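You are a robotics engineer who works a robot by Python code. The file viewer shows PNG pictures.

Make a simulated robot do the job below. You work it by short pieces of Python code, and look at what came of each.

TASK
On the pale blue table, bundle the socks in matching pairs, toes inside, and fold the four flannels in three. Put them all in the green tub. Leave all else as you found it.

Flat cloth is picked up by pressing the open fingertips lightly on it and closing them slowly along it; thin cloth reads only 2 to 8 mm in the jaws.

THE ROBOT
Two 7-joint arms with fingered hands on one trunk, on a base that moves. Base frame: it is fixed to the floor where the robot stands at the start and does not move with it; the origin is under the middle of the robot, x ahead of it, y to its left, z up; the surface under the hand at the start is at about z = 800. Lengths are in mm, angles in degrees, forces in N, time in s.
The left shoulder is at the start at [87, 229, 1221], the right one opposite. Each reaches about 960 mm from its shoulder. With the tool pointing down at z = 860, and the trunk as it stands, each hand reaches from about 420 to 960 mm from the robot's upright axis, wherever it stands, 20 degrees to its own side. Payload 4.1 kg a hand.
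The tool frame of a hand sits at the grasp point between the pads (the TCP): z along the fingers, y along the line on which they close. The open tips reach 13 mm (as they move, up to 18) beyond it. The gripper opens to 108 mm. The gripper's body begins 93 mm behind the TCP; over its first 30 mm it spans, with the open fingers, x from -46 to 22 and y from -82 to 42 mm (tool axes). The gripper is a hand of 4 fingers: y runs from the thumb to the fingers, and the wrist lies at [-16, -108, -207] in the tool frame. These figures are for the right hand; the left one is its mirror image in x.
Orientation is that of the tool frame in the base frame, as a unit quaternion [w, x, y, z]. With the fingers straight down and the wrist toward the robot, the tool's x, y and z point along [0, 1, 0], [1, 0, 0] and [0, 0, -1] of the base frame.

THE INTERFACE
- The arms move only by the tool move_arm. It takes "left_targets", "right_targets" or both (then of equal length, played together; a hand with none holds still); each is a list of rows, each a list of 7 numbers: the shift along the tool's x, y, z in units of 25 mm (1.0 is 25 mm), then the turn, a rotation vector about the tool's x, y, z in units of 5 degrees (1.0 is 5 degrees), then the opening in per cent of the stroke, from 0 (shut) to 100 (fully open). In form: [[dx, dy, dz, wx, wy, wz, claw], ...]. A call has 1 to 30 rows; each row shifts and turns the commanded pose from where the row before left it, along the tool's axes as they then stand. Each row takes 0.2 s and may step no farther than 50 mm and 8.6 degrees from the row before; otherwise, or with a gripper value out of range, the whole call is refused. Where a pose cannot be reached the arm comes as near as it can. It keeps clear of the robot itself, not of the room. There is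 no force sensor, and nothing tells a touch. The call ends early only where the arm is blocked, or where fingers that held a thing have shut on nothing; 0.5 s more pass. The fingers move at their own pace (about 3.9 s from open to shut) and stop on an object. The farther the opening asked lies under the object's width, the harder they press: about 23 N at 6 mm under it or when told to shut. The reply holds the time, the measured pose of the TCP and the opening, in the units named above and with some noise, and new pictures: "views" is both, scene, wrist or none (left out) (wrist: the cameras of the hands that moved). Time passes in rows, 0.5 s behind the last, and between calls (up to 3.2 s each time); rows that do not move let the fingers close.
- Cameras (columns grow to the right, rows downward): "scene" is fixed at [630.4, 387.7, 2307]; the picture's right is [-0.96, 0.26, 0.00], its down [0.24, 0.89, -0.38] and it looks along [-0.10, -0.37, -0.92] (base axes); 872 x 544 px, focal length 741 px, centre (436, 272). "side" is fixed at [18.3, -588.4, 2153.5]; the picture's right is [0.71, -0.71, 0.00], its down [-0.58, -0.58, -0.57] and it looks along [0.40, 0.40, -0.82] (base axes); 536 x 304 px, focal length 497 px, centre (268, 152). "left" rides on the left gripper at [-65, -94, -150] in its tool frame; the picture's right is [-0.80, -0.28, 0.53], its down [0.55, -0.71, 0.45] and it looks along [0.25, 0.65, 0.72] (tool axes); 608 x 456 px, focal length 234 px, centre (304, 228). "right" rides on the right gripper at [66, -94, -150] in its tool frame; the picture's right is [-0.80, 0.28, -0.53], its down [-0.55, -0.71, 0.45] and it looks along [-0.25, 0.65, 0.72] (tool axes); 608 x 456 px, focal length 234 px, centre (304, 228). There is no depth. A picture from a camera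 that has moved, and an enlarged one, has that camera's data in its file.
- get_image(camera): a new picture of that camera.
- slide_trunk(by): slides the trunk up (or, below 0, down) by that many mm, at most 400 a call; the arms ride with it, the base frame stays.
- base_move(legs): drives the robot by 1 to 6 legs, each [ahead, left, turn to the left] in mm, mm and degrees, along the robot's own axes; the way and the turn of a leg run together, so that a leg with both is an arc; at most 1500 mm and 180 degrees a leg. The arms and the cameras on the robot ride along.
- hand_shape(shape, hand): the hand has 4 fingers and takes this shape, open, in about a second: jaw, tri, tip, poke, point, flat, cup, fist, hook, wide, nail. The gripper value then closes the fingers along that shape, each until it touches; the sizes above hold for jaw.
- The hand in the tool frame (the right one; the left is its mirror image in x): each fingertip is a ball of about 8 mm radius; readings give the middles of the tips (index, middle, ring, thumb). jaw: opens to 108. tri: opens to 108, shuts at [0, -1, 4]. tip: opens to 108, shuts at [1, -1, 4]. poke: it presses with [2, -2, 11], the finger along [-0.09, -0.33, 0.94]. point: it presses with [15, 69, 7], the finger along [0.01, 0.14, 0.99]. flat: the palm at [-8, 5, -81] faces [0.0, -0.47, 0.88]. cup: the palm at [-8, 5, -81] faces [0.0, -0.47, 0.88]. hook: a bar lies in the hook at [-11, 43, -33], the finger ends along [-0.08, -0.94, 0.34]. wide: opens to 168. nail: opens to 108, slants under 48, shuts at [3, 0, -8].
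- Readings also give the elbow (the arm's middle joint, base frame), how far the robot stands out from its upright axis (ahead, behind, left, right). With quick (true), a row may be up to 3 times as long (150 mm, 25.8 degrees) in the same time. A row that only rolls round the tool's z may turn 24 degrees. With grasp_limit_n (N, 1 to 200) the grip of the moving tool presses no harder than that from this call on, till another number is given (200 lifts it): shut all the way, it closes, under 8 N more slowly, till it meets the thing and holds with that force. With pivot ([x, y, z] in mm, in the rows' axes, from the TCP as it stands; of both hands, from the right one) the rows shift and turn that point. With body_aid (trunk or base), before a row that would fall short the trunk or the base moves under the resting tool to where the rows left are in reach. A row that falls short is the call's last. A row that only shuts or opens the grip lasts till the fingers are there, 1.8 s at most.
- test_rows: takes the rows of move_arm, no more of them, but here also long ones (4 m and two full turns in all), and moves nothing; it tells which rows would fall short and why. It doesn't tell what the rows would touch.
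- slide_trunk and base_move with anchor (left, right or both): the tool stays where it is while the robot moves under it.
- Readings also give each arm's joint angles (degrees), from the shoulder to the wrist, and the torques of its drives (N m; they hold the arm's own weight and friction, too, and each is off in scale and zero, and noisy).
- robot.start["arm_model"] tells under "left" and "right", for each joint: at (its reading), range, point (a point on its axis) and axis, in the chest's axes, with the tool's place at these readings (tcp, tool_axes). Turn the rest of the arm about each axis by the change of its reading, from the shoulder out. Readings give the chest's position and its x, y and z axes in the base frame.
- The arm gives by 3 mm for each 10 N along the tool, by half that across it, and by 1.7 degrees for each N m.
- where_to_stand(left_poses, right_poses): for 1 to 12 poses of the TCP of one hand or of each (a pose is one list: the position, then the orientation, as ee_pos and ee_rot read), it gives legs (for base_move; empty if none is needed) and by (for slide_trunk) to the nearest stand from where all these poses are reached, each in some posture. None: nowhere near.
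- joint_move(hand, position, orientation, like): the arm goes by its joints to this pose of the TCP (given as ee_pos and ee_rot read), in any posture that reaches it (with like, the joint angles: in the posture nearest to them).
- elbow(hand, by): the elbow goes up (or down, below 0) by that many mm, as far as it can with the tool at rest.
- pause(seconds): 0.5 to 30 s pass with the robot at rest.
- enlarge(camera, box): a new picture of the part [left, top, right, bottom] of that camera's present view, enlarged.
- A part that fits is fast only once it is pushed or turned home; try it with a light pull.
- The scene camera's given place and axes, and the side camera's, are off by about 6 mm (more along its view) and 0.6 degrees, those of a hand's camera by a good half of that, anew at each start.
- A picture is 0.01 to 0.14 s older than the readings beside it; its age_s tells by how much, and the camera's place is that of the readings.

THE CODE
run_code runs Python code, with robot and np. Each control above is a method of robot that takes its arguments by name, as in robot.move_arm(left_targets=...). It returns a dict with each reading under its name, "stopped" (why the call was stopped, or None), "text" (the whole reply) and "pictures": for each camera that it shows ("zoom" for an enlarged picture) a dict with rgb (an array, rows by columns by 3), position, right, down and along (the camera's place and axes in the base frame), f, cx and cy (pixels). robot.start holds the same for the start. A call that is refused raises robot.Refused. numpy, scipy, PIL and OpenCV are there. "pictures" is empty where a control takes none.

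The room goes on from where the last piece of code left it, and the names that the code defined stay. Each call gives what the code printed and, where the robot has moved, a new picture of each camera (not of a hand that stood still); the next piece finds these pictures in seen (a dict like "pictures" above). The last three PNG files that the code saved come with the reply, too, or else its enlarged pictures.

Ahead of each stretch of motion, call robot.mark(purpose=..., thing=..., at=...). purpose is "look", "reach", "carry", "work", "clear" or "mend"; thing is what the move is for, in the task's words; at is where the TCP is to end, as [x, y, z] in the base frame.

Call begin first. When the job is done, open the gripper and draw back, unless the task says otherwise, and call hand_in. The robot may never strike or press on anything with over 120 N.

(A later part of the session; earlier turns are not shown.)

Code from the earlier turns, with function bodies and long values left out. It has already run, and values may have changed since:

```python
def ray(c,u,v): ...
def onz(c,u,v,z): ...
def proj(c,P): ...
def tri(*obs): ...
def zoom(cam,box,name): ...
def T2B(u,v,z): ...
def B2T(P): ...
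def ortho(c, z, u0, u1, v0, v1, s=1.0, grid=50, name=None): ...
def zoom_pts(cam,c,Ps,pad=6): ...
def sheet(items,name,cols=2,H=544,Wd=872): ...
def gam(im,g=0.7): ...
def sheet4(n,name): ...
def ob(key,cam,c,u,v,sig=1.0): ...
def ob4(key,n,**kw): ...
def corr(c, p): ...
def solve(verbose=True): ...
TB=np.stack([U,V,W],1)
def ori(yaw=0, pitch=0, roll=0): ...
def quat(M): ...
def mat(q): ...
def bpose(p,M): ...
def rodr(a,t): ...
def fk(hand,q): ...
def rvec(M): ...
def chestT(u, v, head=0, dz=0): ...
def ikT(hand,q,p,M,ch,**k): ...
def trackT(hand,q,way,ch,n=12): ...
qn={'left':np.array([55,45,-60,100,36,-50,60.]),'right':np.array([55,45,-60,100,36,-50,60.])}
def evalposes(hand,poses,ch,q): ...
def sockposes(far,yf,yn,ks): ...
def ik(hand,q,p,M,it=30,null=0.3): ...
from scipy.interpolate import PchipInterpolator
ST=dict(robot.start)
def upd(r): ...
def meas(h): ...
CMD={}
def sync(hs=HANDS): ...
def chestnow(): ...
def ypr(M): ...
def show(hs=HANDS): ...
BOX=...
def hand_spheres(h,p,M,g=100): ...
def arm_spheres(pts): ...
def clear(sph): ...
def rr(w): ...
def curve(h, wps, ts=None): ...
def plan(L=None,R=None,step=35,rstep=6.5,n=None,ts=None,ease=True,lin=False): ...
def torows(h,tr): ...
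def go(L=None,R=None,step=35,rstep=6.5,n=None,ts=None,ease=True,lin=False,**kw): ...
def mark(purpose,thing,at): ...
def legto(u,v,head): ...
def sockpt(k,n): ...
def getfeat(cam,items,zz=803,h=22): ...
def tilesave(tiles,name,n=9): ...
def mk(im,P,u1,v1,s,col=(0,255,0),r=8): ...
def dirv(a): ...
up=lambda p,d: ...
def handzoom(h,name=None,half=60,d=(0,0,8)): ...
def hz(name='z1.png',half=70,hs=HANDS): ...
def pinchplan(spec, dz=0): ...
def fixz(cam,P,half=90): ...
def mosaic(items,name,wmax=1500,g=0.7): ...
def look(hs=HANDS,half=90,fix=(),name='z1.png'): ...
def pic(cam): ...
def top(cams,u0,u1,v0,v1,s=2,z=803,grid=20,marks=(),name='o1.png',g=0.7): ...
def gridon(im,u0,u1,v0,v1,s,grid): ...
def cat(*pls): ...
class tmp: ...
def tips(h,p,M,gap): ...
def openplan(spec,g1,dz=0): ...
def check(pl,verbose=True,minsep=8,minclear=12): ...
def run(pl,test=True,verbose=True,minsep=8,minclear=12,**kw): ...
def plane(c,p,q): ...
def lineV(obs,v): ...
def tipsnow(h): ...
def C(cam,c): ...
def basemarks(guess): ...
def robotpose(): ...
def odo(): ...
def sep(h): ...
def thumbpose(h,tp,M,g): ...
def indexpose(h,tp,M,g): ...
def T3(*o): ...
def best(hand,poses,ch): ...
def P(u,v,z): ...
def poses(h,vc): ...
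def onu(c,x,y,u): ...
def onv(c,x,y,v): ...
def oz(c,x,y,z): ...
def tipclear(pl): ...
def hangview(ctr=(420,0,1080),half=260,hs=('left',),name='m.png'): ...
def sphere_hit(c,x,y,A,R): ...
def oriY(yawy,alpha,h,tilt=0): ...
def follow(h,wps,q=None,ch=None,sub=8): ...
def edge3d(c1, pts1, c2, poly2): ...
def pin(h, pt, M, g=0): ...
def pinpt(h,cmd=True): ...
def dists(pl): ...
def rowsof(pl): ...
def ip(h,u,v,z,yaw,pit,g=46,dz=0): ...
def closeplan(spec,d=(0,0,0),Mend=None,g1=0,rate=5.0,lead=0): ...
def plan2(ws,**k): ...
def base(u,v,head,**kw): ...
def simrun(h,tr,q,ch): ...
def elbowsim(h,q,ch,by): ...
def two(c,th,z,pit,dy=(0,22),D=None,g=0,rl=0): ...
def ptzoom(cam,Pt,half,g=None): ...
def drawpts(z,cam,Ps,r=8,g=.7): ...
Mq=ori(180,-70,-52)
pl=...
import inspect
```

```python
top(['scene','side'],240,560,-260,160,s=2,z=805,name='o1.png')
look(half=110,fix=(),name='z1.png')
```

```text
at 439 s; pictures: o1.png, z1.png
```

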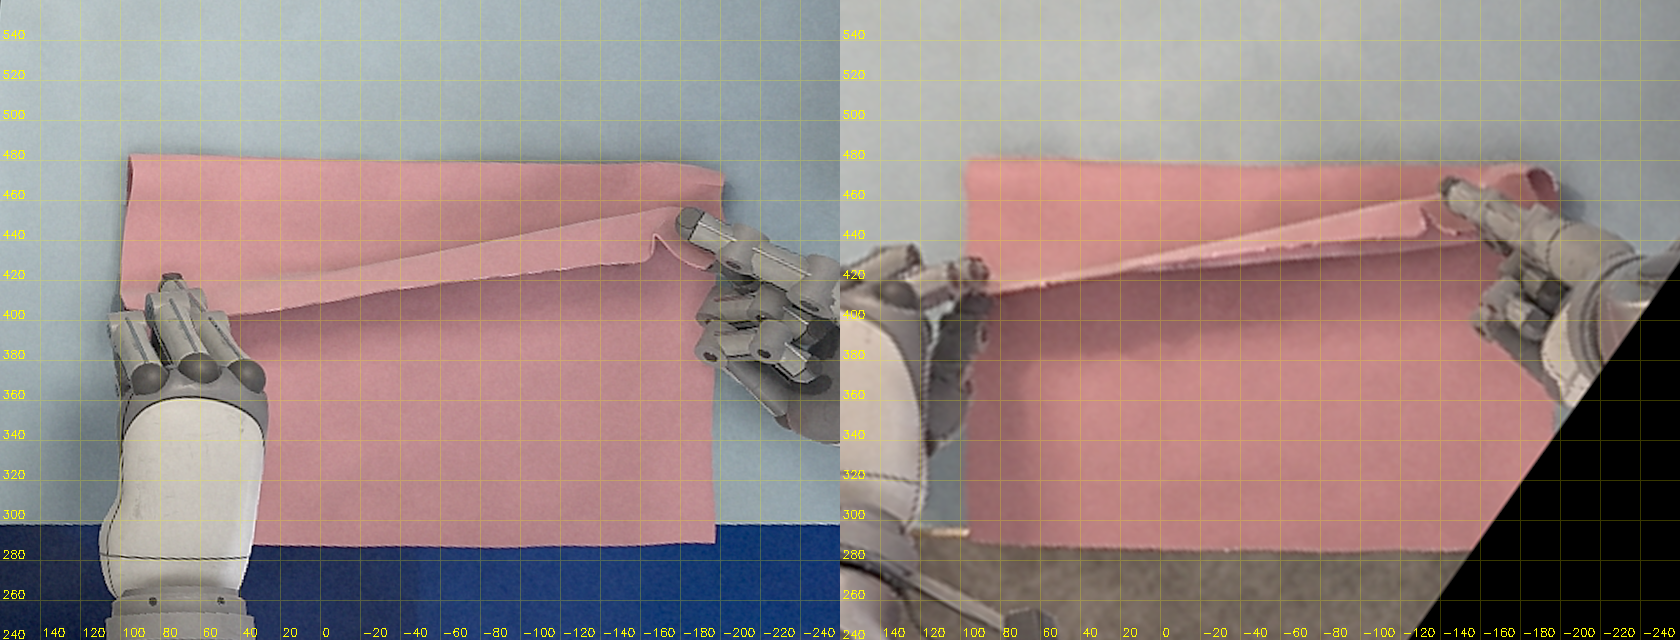

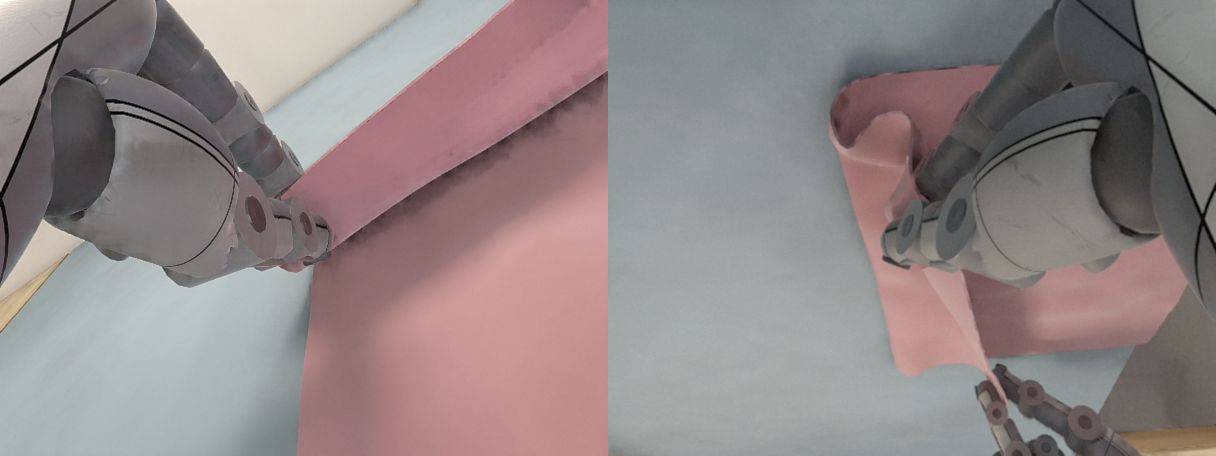

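```python
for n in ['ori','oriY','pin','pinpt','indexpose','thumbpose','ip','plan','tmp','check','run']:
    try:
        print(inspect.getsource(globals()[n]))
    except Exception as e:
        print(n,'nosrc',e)
print(BOX)
it=[fixz('side',(440,-170,825),70),fixz('scene',(440,-170,825),70),handzoom('right',half=60)]
c=pic('left'); it.append(zoom_pts('left',c,[TB@np.array([u,-180,z],float) for u in(380,500) for z in(795,880)]))
print(mosaic(it,'m.png',wmax=1600))
print(tipsnow('left').round(1)); print(tipsnow('right').round(1))
```

```text
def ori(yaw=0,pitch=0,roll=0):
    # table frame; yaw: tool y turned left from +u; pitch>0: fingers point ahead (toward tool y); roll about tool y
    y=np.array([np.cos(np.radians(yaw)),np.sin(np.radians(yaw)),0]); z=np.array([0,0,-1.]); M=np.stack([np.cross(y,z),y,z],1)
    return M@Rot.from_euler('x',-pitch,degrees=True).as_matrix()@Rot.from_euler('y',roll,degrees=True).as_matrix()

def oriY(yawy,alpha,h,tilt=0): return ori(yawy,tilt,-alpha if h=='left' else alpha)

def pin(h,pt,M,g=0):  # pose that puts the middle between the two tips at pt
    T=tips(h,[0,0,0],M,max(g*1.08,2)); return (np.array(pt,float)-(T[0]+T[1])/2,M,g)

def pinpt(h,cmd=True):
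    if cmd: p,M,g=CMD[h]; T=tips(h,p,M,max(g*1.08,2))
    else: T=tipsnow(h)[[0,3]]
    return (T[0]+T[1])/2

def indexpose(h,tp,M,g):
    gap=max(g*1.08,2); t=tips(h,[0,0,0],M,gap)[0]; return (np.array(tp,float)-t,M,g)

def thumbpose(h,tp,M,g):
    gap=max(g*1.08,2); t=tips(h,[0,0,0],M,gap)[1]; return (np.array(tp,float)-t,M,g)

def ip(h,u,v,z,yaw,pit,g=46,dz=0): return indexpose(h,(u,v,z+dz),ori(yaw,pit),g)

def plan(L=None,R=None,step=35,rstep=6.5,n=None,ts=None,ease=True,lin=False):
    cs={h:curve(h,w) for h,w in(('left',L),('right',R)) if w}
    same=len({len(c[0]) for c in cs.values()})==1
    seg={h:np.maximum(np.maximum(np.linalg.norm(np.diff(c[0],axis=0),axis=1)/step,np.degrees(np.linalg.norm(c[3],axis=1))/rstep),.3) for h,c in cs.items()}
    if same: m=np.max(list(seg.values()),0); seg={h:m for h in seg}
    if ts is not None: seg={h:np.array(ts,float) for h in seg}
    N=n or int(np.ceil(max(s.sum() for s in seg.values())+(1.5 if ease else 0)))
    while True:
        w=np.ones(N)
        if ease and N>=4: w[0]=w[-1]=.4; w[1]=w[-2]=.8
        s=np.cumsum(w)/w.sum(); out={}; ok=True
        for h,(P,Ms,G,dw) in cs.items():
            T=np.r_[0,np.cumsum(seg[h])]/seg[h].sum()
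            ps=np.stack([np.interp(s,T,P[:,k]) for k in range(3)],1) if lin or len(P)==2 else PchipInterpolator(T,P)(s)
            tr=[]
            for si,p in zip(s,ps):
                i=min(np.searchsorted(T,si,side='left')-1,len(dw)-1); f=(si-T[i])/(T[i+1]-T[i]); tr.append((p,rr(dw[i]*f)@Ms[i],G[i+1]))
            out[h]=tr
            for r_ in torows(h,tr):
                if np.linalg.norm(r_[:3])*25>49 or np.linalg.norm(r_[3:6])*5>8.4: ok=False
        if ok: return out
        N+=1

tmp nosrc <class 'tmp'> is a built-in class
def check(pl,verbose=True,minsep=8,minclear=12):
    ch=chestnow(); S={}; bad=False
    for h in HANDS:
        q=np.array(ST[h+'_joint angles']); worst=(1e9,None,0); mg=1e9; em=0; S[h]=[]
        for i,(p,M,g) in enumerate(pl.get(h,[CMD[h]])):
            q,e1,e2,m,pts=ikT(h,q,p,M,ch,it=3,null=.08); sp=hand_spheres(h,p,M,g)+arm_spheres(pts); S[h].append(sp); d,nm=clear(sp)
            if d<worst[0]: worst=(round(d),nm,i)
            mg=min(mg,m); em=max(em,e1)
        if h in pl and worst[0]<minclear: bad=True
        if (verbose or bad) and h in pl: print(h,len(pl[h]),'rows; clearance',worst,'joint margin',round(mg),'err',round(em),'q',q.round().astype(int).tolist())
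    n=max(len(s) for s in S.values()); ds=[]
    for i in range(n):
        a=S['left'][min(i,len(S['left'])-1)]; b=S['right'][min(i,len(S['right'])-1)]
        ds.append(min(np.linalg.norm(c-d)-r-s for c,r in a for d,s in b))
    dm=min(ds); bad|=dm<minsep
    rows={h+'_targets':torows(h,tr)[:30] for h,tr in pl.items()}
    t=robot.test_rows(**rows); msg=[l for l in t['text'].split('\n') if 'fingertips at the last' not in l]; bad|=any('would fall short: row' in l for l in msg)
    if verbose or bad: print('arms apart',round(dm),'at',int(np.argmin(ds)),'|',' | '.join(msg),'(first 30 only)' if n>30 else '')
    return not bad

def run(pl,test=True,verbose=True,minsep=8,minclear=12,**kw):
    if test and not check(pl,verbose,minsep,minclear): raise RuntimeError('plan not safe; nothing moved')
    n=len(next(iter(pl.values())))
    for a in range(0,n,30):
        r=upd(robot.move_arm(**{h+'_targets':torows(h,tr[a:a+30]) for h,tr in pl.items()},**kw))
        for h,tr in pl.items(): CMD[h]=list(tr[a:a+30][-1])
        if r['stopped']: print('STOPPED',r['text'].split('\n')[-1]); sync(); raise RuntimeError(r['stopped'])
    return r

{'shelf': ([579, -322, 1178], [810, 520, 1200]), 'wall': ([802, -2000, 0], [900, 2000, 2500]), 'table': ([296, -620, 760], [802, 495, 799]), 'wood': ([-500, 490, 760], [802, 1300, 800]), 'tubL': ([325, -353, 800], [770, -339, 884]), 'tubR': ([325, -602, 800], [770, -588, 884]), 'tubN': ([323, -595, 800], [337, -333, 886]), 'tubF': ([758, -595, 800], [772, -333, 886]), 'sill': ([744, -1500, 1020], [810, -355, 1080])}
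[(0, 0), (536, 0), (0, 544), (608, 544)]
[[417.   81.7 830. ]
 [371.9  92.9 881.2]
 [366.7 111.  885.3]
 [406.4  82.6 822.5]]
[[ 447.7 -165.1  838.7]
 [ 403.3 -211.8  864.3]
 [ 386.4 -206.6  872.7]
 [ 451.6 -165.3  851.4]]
at 439 s; pictures: m.png
```

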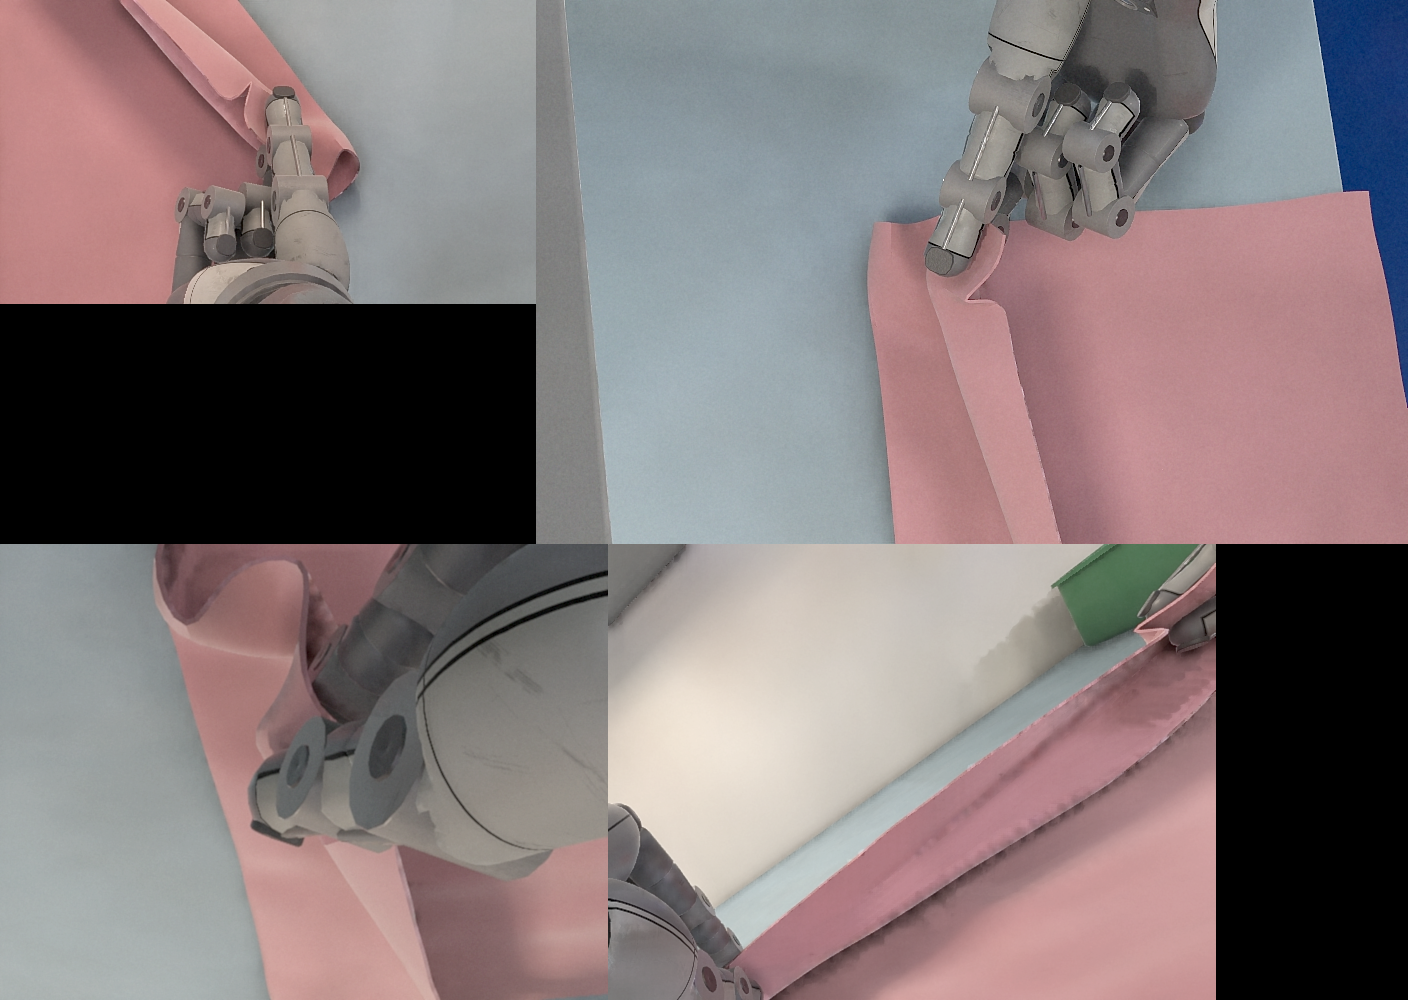

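```python
pl=plan(L=[pin('left',(408,84,824),ori(0,36))],R=[pin('right',(425,-167,842),CMD['right'][1])],n=4)
print(dists(pl),tipclear(pl))
mark('work','pink flannel',(425,-167,842))
run(pl,minclear=5)
show()
it=[fixz('side',(440,-170,825),70),fixz('scene',(430,-50,815),190),handzoom('right',half=80)]
print(mosaic(it,'m.png',wmax=1600))
```

```text
[252, 252, 252, 252] {'left': (13, 'table', 2, 1), 'right': (27, 'table', 2, 0)}
left 4 rows; clearance (42, 'table', 3) joint margin 55 err 0 q [24, 32, -72, 81, -51, -57, 114]
right 4 rows; clearance (8, 'table', 3) joint margin 35 err 0 q [57, 47, -109, 84, 21, 5, -113]
arms apart 208 at 3 | every row is in reach 
left at [406.5  82.7 827.7] ypr [-0.3 36.1  0.2] err [ 0.6 -2.4  0.9] gap 0.0 q [25, 32, -74, 81, -50, -58, 114] elbow [  39.  359. 1057.]
right at [ 423.8 -171.1  845.1] ypr [-130.   -78.    -3.3] err [ 1.7 -2.1  2.1] gap 0.0 q [56, 48, -108, 84, 23, 6, -116] elbow [ 152. -501. 1226.]
t 439.9 chest [-214.  -34. 1360.] head -0.6 stopped None
[(0, 0), (536, 0), (0, 544)]
at 440 s; pictures: scene, right, left, side, m.png
```

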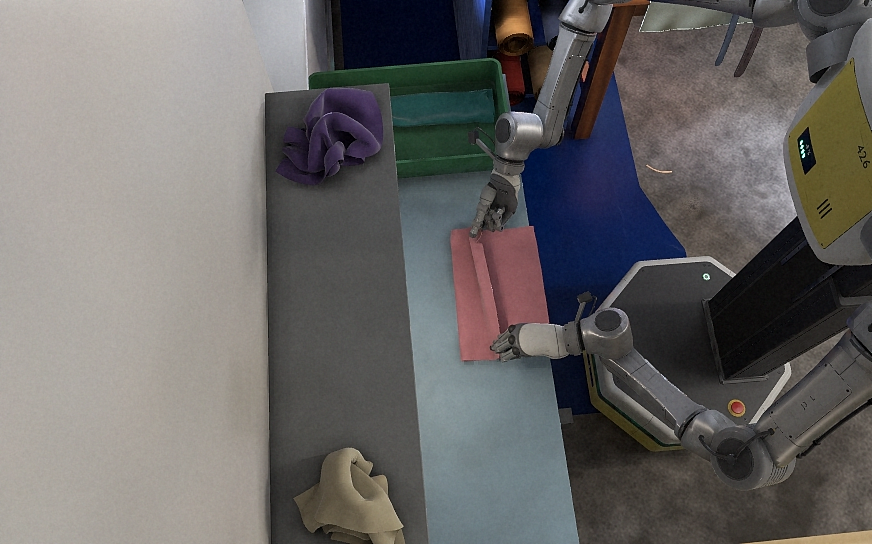

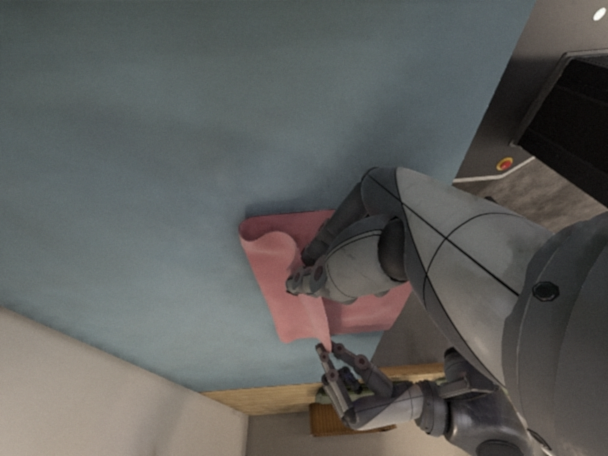

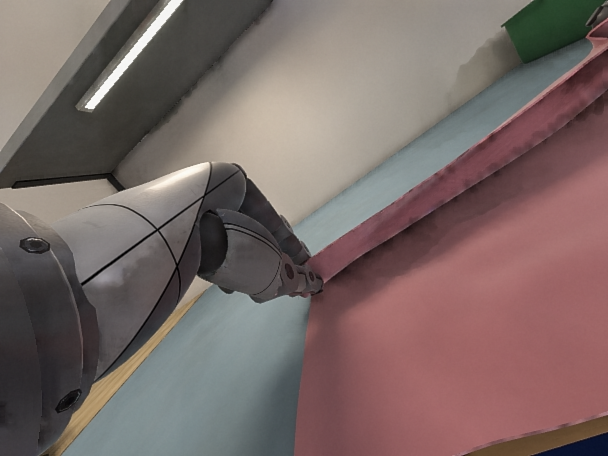

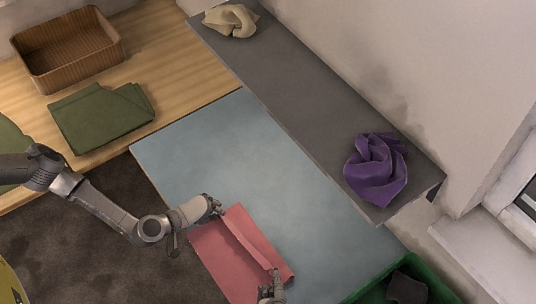

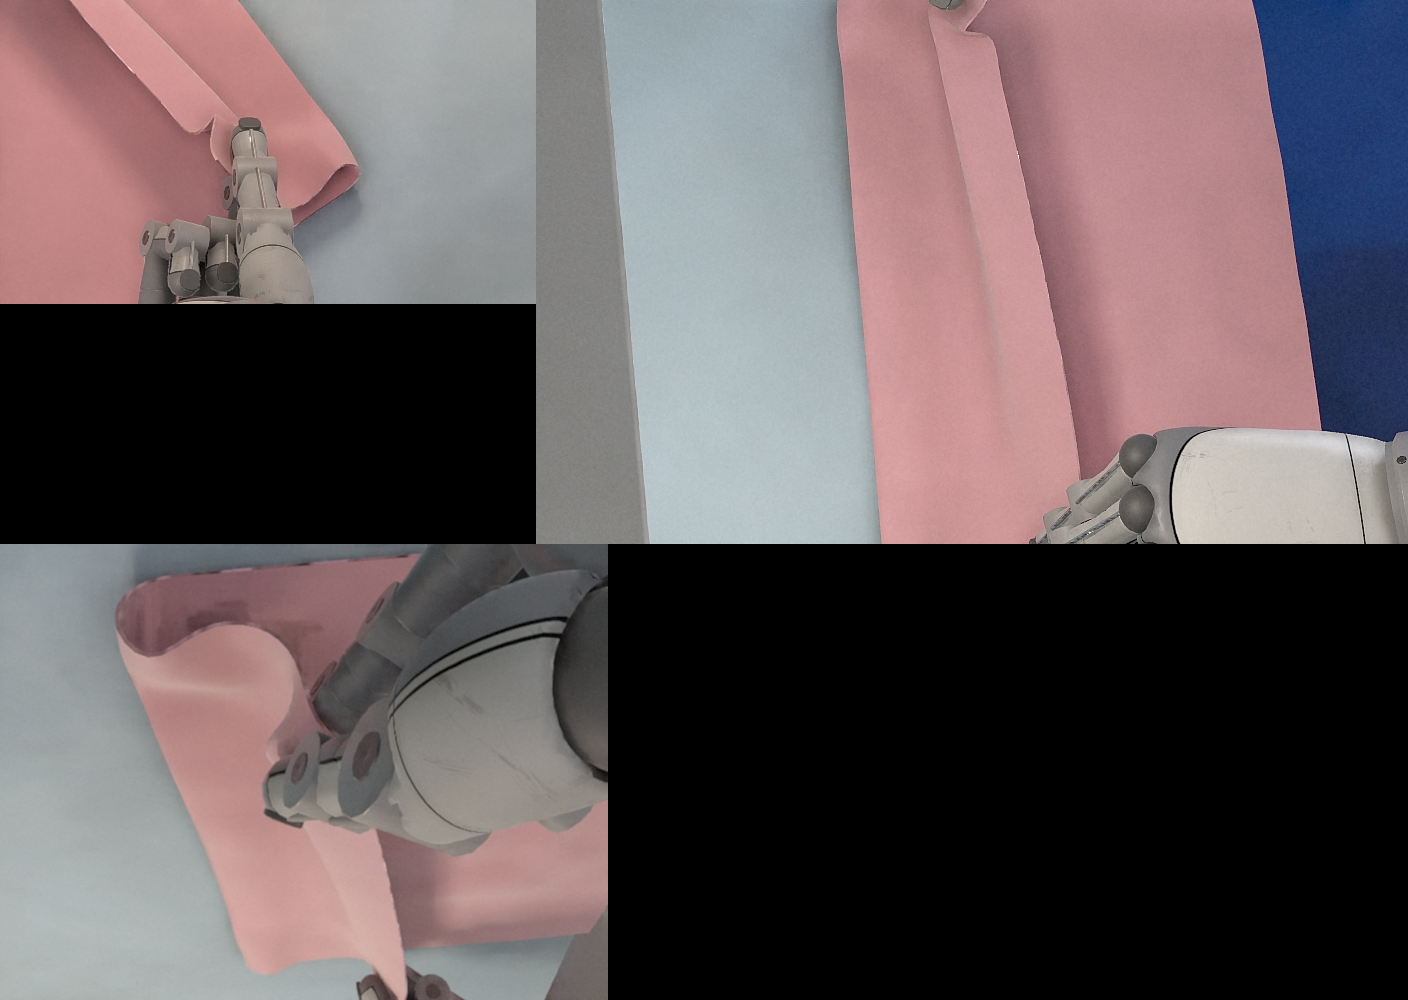

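```python
with tmp() as t:
    t.add(closeplan({'left':'thumb','right':'index'},d={'left':(-6,0,-2),'right':(-10,-4,0)},g1=18,rate=6))
    pL,ML,gL=CMD['left']; pR,MR,gR=CMD['right']
    t.add(plan(L=[(pL+[-16,0,1],ML,22),(pL+[-38,0,14],ori(0,42),30)],R=[(pR+[-18,-10,3],MR,24),(pR+[-48,-32,22],MR,30)],step=20))
    pl=t.pl
print(tipclear(pl))
mark('clear','pink flannel',pl['right'][-1][0])
run(pl,minclear=5)
show()
top(['scene','side'],240,560,-260,160,s=2,z=805,name='o1.png')
```

```text
Traceback (most recent call last):
  File "code186", line 6, in <module>
    pl=t.pl
       ^^^^
AttributeError: 'tmp' object has no attribute 'pl'. Did you mean: 'p'?
at 440 s; pictures: none, as the robot has not moved
```

```python
with tmp() as t:
    t.add(closeplan({'left':'thumb','right':'index'},d={'left':(-6,0,-2),'right':(-10,-4,0)},g1=18,rate=6))
    pL,ML,gL=CMD['left']; pR,MR,gR=CMD['right']
    t.add(plan(L=[(pL+[-16,0,1],ML,22),(pL+[-38,0,14],ori(0,42),30)],R=[(pR+[-18,-10,3],MR,24),(pR+[-48,-32,22],MR,30)],step=20))
pl=t.pl
print(tipclear(pl))
mark('clear','pink flannel',pl['right'][-1][0])
run(pl,minclear=5)
show()
top(['scene','side'],240,560,-260,160,s=2,z=805,name='o1.png')
```

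```text
{'left': (7, 'table', 4, 1), 'right': (23, 'table', 0, 0)}
left 8 rows; clearance (40, 'table', 4) joint margin 54 err 0 q [19, 33, -71, 85, -61, -61, 116]
right 8 rows; clearance (6, 'table', 0) joint margin 38 err 0 q [53, 58, -106, 97, 14, 1, -112]
arms apart 206 at 2 | every row is in reach 
left at [369.2  82.1 844.7] ypr [-0.2 42.2 -0. ] err [ 0.2 -2.2  0.7] gap 32.1 q [22, 33, -76, 85, -59, -64, 117] elbow [  15.  372. 1051.]
right at [ 367.6 -207.   875.2] ypr [-130.   -78.    -3.3] err [ 0.4 -1.9  2. ] gap 30.8 q [52, 58, -105, 98, 17, 1, -116] elbow [ 108. -557. 1247.]
t 442.0 chest [-214.  -35. 1360.] head -0.6 stopped None
at 442 s; pictures: scene, right, left, side, o1.png
```

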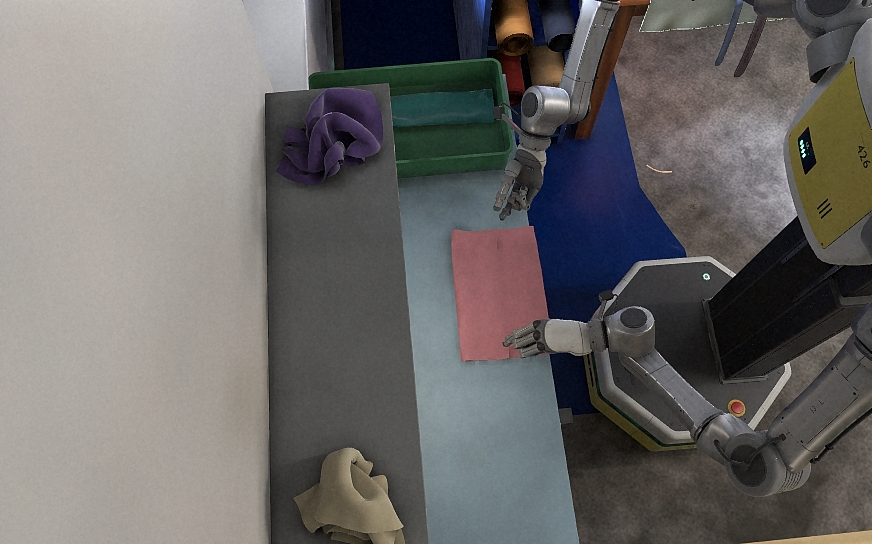

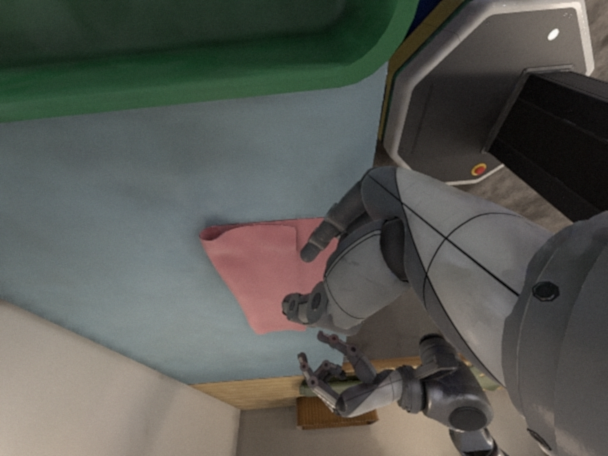

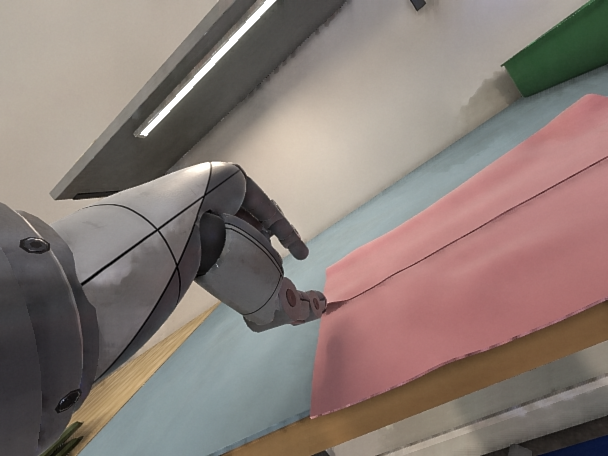

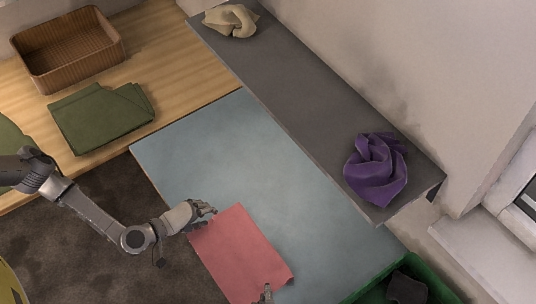

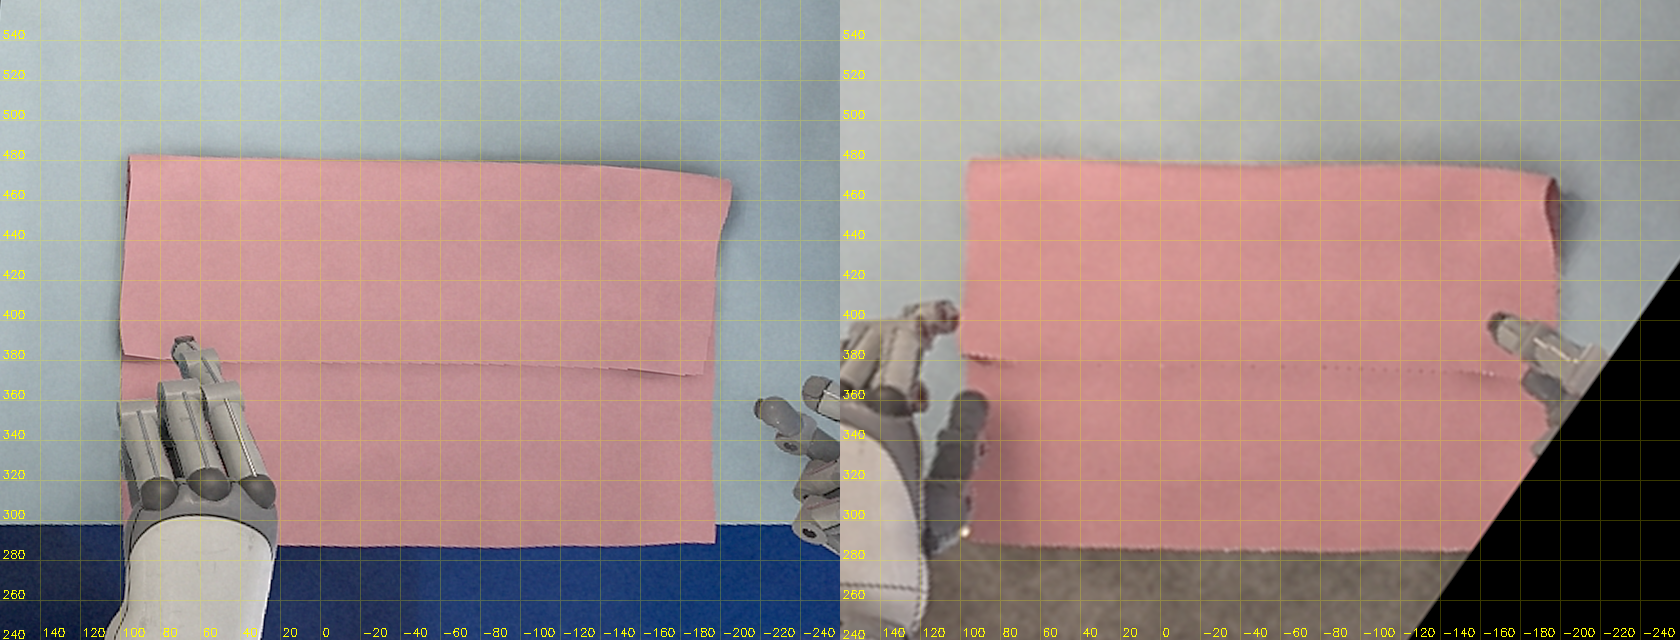

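```python
ch=chestnow(); q0=np.array(ST['right_joint angles']); print(qn)
def jsim(h,q0,q1,g=30,n=16,verbose=True):
    c,A=chestnow(); worst=(1e9,)
    oth='left' if h=='right' else 'right'; po,Mo,go_=CMD[oth]; _,_,ptso,_=fk(oth,np.array(ST[oth+'_joint angles'])); So=hand_spheres(oth,po,Mo,go_)+arm_spheres(ptso@A.T+c)
    for s in np.linspace(0,1,n+1):
        x,Rm,pts,axs=fk(h,q0+(q1-q0)*s); p=A@x+c; M=A@Rm; pts=pts@A.T+c
        sp=hand_spheres(h,p,M,g)+arm_spheres(pts)+[(t_,8) for t_ in tips(h,p,M,g*1.08)]; d=clear(sp); dd=min(np.linalg.norm(a-b)-r-s_ for a,r in sp for b,s_ in So)
        if verbose: print(round(s,2),p.round(),ypr(M).round(),round(d[0]),d[1],'other',round(dd),'elbow',pts[3].round())
        worst=min(worst,(d[0],d[1],s))
    return worst
tp=ip('right',318,-182,880,0,57,48)
for seed in ([22,33,-76,85,-59,-64,117],[40,50,-90,95,-59,-64,117],[40,50,-90,95,121,64,-63]):
    q1,e1,e2,m,pts=ikT('right',np.array(seed,float),tp[0],tp[1],ch,it=6,null=.1); print(q1.round(),round(e1),round(m),pts[3].round(),pts[5].round())
    print(jsim('right',q0,q1,n=10))
```

```text
{'left': array([ 55.,  45., -60., 100.,  36., -50.,  60.]), 'right': array([ 55.,  45., -60., 100.,  36., -50.,  60.])}
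[ 15.  34. -78.  83. -81. -75. 128.] 0 40 [ -41. -469. 1039.] [  64. -199.  876.]
0.0 [ 366. -211.  875.] [-130.  -78.   -3.] 9 tubN other 233 elbow [ 104. -559. 1247.]
0.1 [ 368. -220.  843.] [-148.  -73.   -7.] 7 table other 228 elbow [  98. -552. 1223.]
0.2 [ 369. -230.  820.] [-167.  -69.  -10.] -11 table other 217 elbow [  90. -545. 1199.]
0.3 [ 368. -240.  804.] [173. -67. -13.] -23 table other 201 elbow [  80. -538. 1175.]
0.4 [ 363. -246.  795.] [153. -65. -19.] -26 table other 185 elbow [  68. -530. 1152.]
0.5 [ 356. -248.  790.] [128. -61. -29.] -23 table other 170 elbow [  54. -521. 1130.]
0.6 [ 346. -243.  790.] [ 95. -44. -48.] -11 table other 157 elbow [  38. -512. 1109.]
0.7 [ 336. -232.  795.] [ 52.  10. -56.] -8 table other 146 elbow [  20. -502. 1089.]
0.8 [ 326. -217.  806.] [ 21.  41. -35.] -8 table other 138 elbow [ 1.000e+00 -4.920e+02  1.071e+03]
0.9 [ 313. -200.  825.] [  6.  49. -15.] 0 table other 121 elbow [ -19. -480. 1054.]
1.0 [ 296. -183.  854.] [ 0. 57. -0.] 26 table other 97 elbow [ -41. -469. 1039.]
(np.float64(-26.0), 'table', np.float64(0.4))
[ 22.  35. -90.  84. -73. -83. 130.] 0 32 [-1.000e+00 -4.710e+02  1.056e+03] [  64. -199.  876.]
0.0 [ 366. -211.  875.] [-130.  -78.   -3.] 9 tubN other 233 elbow [ 104. -559. 1247.]
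0.1 [ 368. -226.  840.] [-149.  -71.   -7.] 4 table other 234 elbow [ 100. -552. 1226.]
0.2 [ 369. -242.  814.] [-169.  -67.  -10.] -16 table other 225 elbow [  95. -545. 1205.]
0.3 [ 367. -256.  797.] [171. -65. -13.] -26 table other 212 elbow [  88. -537. 1184.]
0.4 [ 362. -265.  788.] [151. -65. -17.] -26 table other 198 elbow [  79. -529. 1163.]
0.5 [ 354. -268.  784.] [128. -62. -26.] -26 table other 184 elbow [  69. -521. 1143.]
0.6 [ 345. -262.  784.] [ 98. -50. -43.] -20 table other 170 elbow [  58. -512. 1124.]
0.7 [ 336. -249.  789.] [ 55.   1. -57.] -8 table other 157 elbow [  45. -502. 1105.]
0.8 [ 326. -229.  802.] [ 21.  39. -38.] -8 table other 145 elbow [  31. -492. 1088.]
0.9 [ 314. -206.  823.] [  5.  49. -16.] -2 table other 125 elbow [  16. -482. 1071.]
1.0 [ 296. -183.  854.] [ 0. 57. -0.] 26 table other 97 elbow [-1.000e+00 -4.710e+02  1.056e+03]
(np.float64(-26.0), 'table', np.float64(0.30000000000000004))
[ 25.  37. -87. 106. 112.  87. -71.] 0 28 [  19. -479. 1071.] [  64. -199.  876.]
0.0 [ 366. -211.  875.] [-130.  -78.   -3.] 9 tubN other 233 elbow [ 104. -559. 1247.]
0.1 [ 344. -174.  877.] [-134.  -82.   -5.] 19 tubN other 178 elbow [ 101. -553. 1228.]
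0.2 [ 329. -143.  886.] [-140.  -85.   -6.] -11 tubN other 131 elbow [  97. -546. 1209.]
0.3 [ 321. -119.  899.] [-148.  -87.   -9.] 22 tubN other 98 elbow [  91. -539. 1190.]
0.4 [ 319. -105.  912.] [136. -73. -79.] 42 table other 83 elbow [  84. -531. 1171.]
0.5 [ 321. -101.  922.] [ 45.  85. -15.] 58 table other 86 elbow [  76. -523. 1153.]
0.6 [ 326. -106.  925.] [ 35.  82. -12.] 80 table other 100 elbow [  67. -515. 1135.]
0.7 [ 329. -119.  919.] [ 27.  77. -10.] 94 table other 117 elbow [  57. -507. 1118.]
0.8 [ 327. -138.  904.] [20. 71. -8.] 76 table other 121 elbow [  45. -498. 1102.]
0.9 [ 317. -161.  882.] [11. 65. -5.] 52 table other 106 elbow [  33. -488. 1086.]
1.0 [ 296. -183.  854.] [ 0. 57. -0.] 26 table other 97 elbow [  19. -479. 1071.]
(np.float64(-10.521238516029484), 'tubN', np.float64(0.2))
at 442 s; pictures: none, as the robot has not moved
```

```python
def jpath(h,q1,pos,gs,n=8):
    # orientations of the joint-linear path, positions from a given curve
    c,A=chestnow(); q0=np.array(ST[h+'_joint angles']); wps=[]
    ss=np.linspace(0,1,len(pos)+1); Pc=PchipInterpolator(ss,np.array([CMD[h][0]]+list(pos),float))
    for s in np.linspace(0,1,n+1)[1:]:
        x,Rm,pts,axs=fk(h,q0+(q1-q0)*s); wps.append([Pc(s),A@Rm,gs])
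    return wps
tpR=ip('right',313,-181,828,0,57,48); tpL=ip('left',312,86,828,0,57,48)
q1,e1,e2,m,pts=ikT('right',np.array([22,33,-76,85,-59,-64,117.]),tpR[0],tpR[1],ch,it=6,null=.1); print(q1.round(),tpR[0])
w=jpath('right',q1,[(345,-205,905),(320,-195,905),(296,-185,870),tpR[0]],48); w[-1][1]=tpR[1]
plR=plan(R=w,rstep=7.8)
n=len(plR['right'])
plL=plan(L=[(CMD['left'][0]+[-40,0,4],ori(0,50),48),tpL],n=n)
pl={**plL,**plR}
print(tipclear(pl)); check(pl); print(robot.test_rows(**rowsof(pl))['text'])
q=np.array(ST['right_joint angles'])
for i,(p,M,g) in enumerate(pl['right']):
    q,e1,e2,m,pts=ikT('right',q,p,M,ch,it=3,null=.08)
    if i%2==0: print(i,p.round(),q.round().astype(int).tolist(),round(clear(hand_spheres('right',p,M,g)+arm_spheres(pts))[0]))
```

```text
[ 15.  30. -80.  71. -84. -75. 136.] [ 291.17116166 -182.3         801.73085048]
{'left': (1, 'table', 20, 1), 'right': (13, 'table', 28, 1)}
left 30 rows; clearance (43, 'table', 29) joint margin 36 err 0 q [10, 28, -71, 71, -90, -71, 136]
right 30 rows; clearance (20, 'tubN', 0) joint margin 20 err 0 q [-3, 21, -46, 72, -114, -52, 140]
arms apart 74 at 29 | every row is in reach 
every row is in reach
left fingertips at the last pose, as now bent (base frame): [[317.0, 34.0, 820.0], [258.0, 53.0, 827.0], [251.0, 72.0, 828.0], [290.0, 41.0, 780.0]]
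right fingertips at the last pose, as now bent (base frame): [[273.0, -232.0, 820.0], [212.0, -231.0, 827.0], [200.0, -247.0, 830.0], [247.0, -230.0, 781.0]]
0 [ 366. -205.  877.] [52, 58, -104, 100, 18, -3, -113] 20
2 [ 359. -205.  891.] [49, 60, -98, 108, 19, -16, -104] 48
4 [ 352. -205.  900.] [42, 59, -89, 114, 18, -29, -92] 62
6 [ 345. -205.  905.] [36, 56, -81, 118, 14, -41, -79] 72
8 [ 337. -203.  905.] [28, 51, -74, 118, 6, -49, -67] 75
10 [ 330. -200.  905.] [22, 45, -68, 118, -1, -55, -56] 79
12 [ 323. -196.  905.] [15, 39, -62, 117, -10, -58, -46] 85
14 [ 315. -193.  903.] [8, 33, -57, 115, -19, -57, -35] 91
16 [ 307. -190.  895.] [2, 26, -51, 112, -30, -53, -24] 93
18 [ 301. -187.  885.] [-5, 19, -45, 107, -40, -43, -11] 94
20 [ 296. -185.  872.] [-12, 11, -36, 102, -54, -31, 5] 92
22 [ 294. -184.  858.] [-19, -3, -19, 95, -81, -8, 31] 80
24 [ 293. -183.  842.] [-13, 12, -30, 90, -104, -25, 84] 66
26 [ 292. -183.  824.] [-8, 19, -38, 83, -110, -38, 114] 53
28 [ 291. -182.  806.] [-4, 21, -44, 74, -114, -49, 136] 46
at 442 s; pictures: scene, side
```

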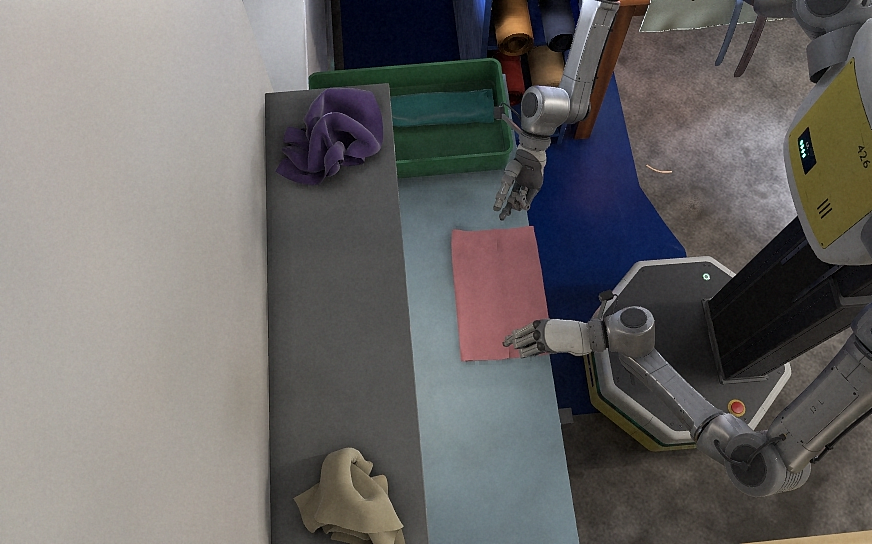

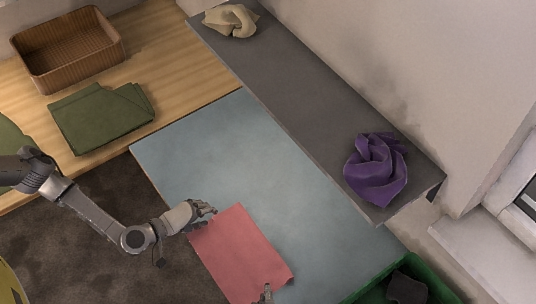

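```python
pR,MR,gR=CMD['right']
for st,en in (((300,-212,935),(268,-183,880)),((280,-212,925),(268,-183,860)),((310,-212,950),(275,-183,890))):
    qa,e1,e2,m,pts=ikT('right',np.array(ST['right_joint angles']),st,MR,ch,it=6,null=.0); print('start',qa.round(),pts[3].round())
    q1,e1,e2,m,pts=ikT('right',np.array([25,40,-85,90,-70,-75,120.]),en,ori(0,57),ch,it=6,null=.05); print('end',q1.round(),pts[3].round())
    print(jsim('right',qa,q1,g=48,n=8))
```

```text
start [  51.   69. -103.  117.   13.   -8. -115.] [  65. -600. 1285.]
end [ 18.  38. -86.  91. -77. -82. 125.] [ -29. -487. 1054.]
0.0 [ 300. -212.  935.] [-130.  -78.   -3.] 88 tubN other 206 elbow [  65. -600. 1285.]
0.12 [ 314. -229.  896.] [-153.  -72.   -7.] 57 table other 208 elbow [  65. -590. 1254.]
0.25 [ 323. -246.  868.] [-177.  -69.  -11.] 32 table other 202 elbow [  62. -579. 1223.]
0.38 [ 325. -257.  851.] [158. -67. -16.] 18 table other 190 elbow [  55. -567. 1191.]
0.5 [ 320. -260.  840.] [129. -63. -28.] 14 table other 171 elbow [  44. -554. 1161.]
0.62 [ 312. -252.  835.] [ 85. -37. -54.] 19 table other 155 elbow [  30. -539. 1131.]
0.75 [ 301. -233.  838.] [ 33.  33. -47.] 25 table other 144 elbow [  13. -523. 1103.]
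0.88 [ 288. -209.  852.] [  8.  48. -20.] 34 table other 137 elbow [  -7. -506. 1078.]
1.0 [ 268. -183.  880.] [ 0. 57. -0.] 59 table other 109 elbow [ -29. -487. 1054.]
(np.float64(13.500476435704059), 'table', np.float64(0.5))
start [  46.   69. -100.  118.   11.  -10. -116.] [  49. -605. 1271.]
end [ 17.  36. -86.  87. -77. -82. 127.] [ -31. -479. 1049.]
0.0 [ 280. -212.  925.] [-130.  -78.   -3.] 88 table other 199 elbow [  49. -605. 1271.]
0.12 [ 298. -232.  885.] [-153.  -72.   -7.] 48 table other 208 elbow [  50. -595. 1241.]
0.25 [ 310. -251.  857.] [-178.  -69.  -11.] 20 table other 206 elbow [  48. -582. 1210.]
0.38 [ 315. -265.  839.] [157. -67. -16.] 5 table other 194 elbow [  42. -568. 1180.]
0.5 [ 312. -269.  827.] [128. -63. -28.] 0 table other 176 elbow [  33. -553. 1150.]
0.62 [ 306. -260.  821.] [ 83. -37. -54.] 4 table other 161 elbow [  21. -537. 1122.]
0.75 [ 297. -241.  822.] [ 32.  33. -47.] 15 table other 148 elbow [   6. -519. 1095.]
0.88 [ 286. -213.  834.] [  7.  48. -20.] 25 table other 141 elbow [ -11. -499. 1071.]
1.0 [ 268. -183.  860.] [ 0. 57. -0.] 46 table other 111 elbow [ -31. -479. 1049.]
(np.float64(-0.008321419916455852), 'table', np.float64(0.5))
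start [  55.   69. -105.  117.   14.   -8. -114.] [  73. -598. 1302.]
end [ 18.  38. -85.  93. -76. -81. 123.] [ -25. -490. 1058.]
0.0 [ 310. -212.  950.] [-130.  -78.   -3.] 89 tubN other 211 elbow [  73. -598. 1302.]
0.12 [ 323. -227.  910.] [-152.  -72.   -7.] 72 table other 208 elbow [  75. -589. 1269.]
0.25 [ 332. -243.  883.] [-176.  -69.  -11.] 46 table other 201 elbow [  72. -579. 1236.]
0.38 [ 334. -253.  864.] [159. -68. -16.] 31 table other 190 elbow [  65. -567. 1203.]
0.5 [ 330. -255.  853.] [130. -63. -28.] 26 table other 170 elbow [  54. -554. 1171.]
0.62 [ 321. -247.  848.] [ 85. -36. -54.] 32 table other 154 elbow [  39. -540. 1139.]
0.75 [ 309. -229.  850.] [ 34.  34. -46.] 34 table other 144 elbow [  21. -525. 1110.]
0.88 [ 295. -206.  863.] [  9.  48. -20.] 39 table other 131 elbow [-1.000e+00 -5.080e+02  1.083e+03]
1.0 [ 275. -183.  890.] [ 0. 57. -0.] 63 table other 105 elbow [ -25. -490. 1058.]
(np.float64(26.477199915267988), 'table', np.float64(0.5))
at 442 s; pictures: none, as the robot has not moved
```

```python
mark('reach','pink flannel',ip('right',312,-181,809,0,57,48)[0])
pl=plan(L=[((325,85,852),ori(0,50),40),((278,86,850),ori(0,57),48)],R=[((310,-212,950),MR,48)],step=28)
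print(tipclear(pl)); run(pl,minclear=5)
en=np.array((275,-183,890.)); q1,e1,e2,m,pts=ikT('right',np.array([25,40,-85,90,-70,-75,120.]),en,ori(0,57),chestnow(),it=6,null=.05)
w=jsim('right',np.array(ST['right_joint angles']),q1,g=48,n=12,verbose=False); print(w)
assert w[0]>15
r=upd(robot.joint_move(hand='right',position=[float(x) for x in TB@en],orientation=[float(x) for x in quat(TB@ori(0,57))],like=[float(x) for x in q1]))
print(r['stopped']); CMD['right']=[en,ori(0,57),48]; show()
top(['scene','side'],240,560,-260,160,s=2,z=805,name='o1.png')
```

```text
{'left': (17, 'table', 0, 1), 'right': (42, 'table', 0, 0)}
left 5 rows; clearance (47, 'table', 0) joint margin 39 err 0 q [12, 33, -77, 84, -82, -76, 127]
right 5 rows; clearance (20, 'tubN', 0) joint margin 27 err 0 q [55, 69, -106, 117, 12, -7, -111]
arms apart 230 at 0 | every row is in reach 
(np.float64(25.391899888748867), 'table', np.float64(0.5))
None
left at [278.8  83.9 850.8] ypr [-0.2 57.1 -0.1] err [ 0.8 -2.1  0.8] gap 50.2 q [14, 33, -80, 84, -81, -78, 127] elbow [ -36.  375. 1033.]
right at [ 274.9 -183.5  889.4] ypr [ 0.1 56.8  0. ] err [-0.1 -0.5 -0.6] gap 50.0 q [16, 39, -82, 93, -78, -78, 124] elbow [ -37. -492. 1055.]
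t 447.8 chest [-215.  -34. 1359.] head -0.6 stopped None
at 448 s; pictures: scene, right, left, side, o1.png
```

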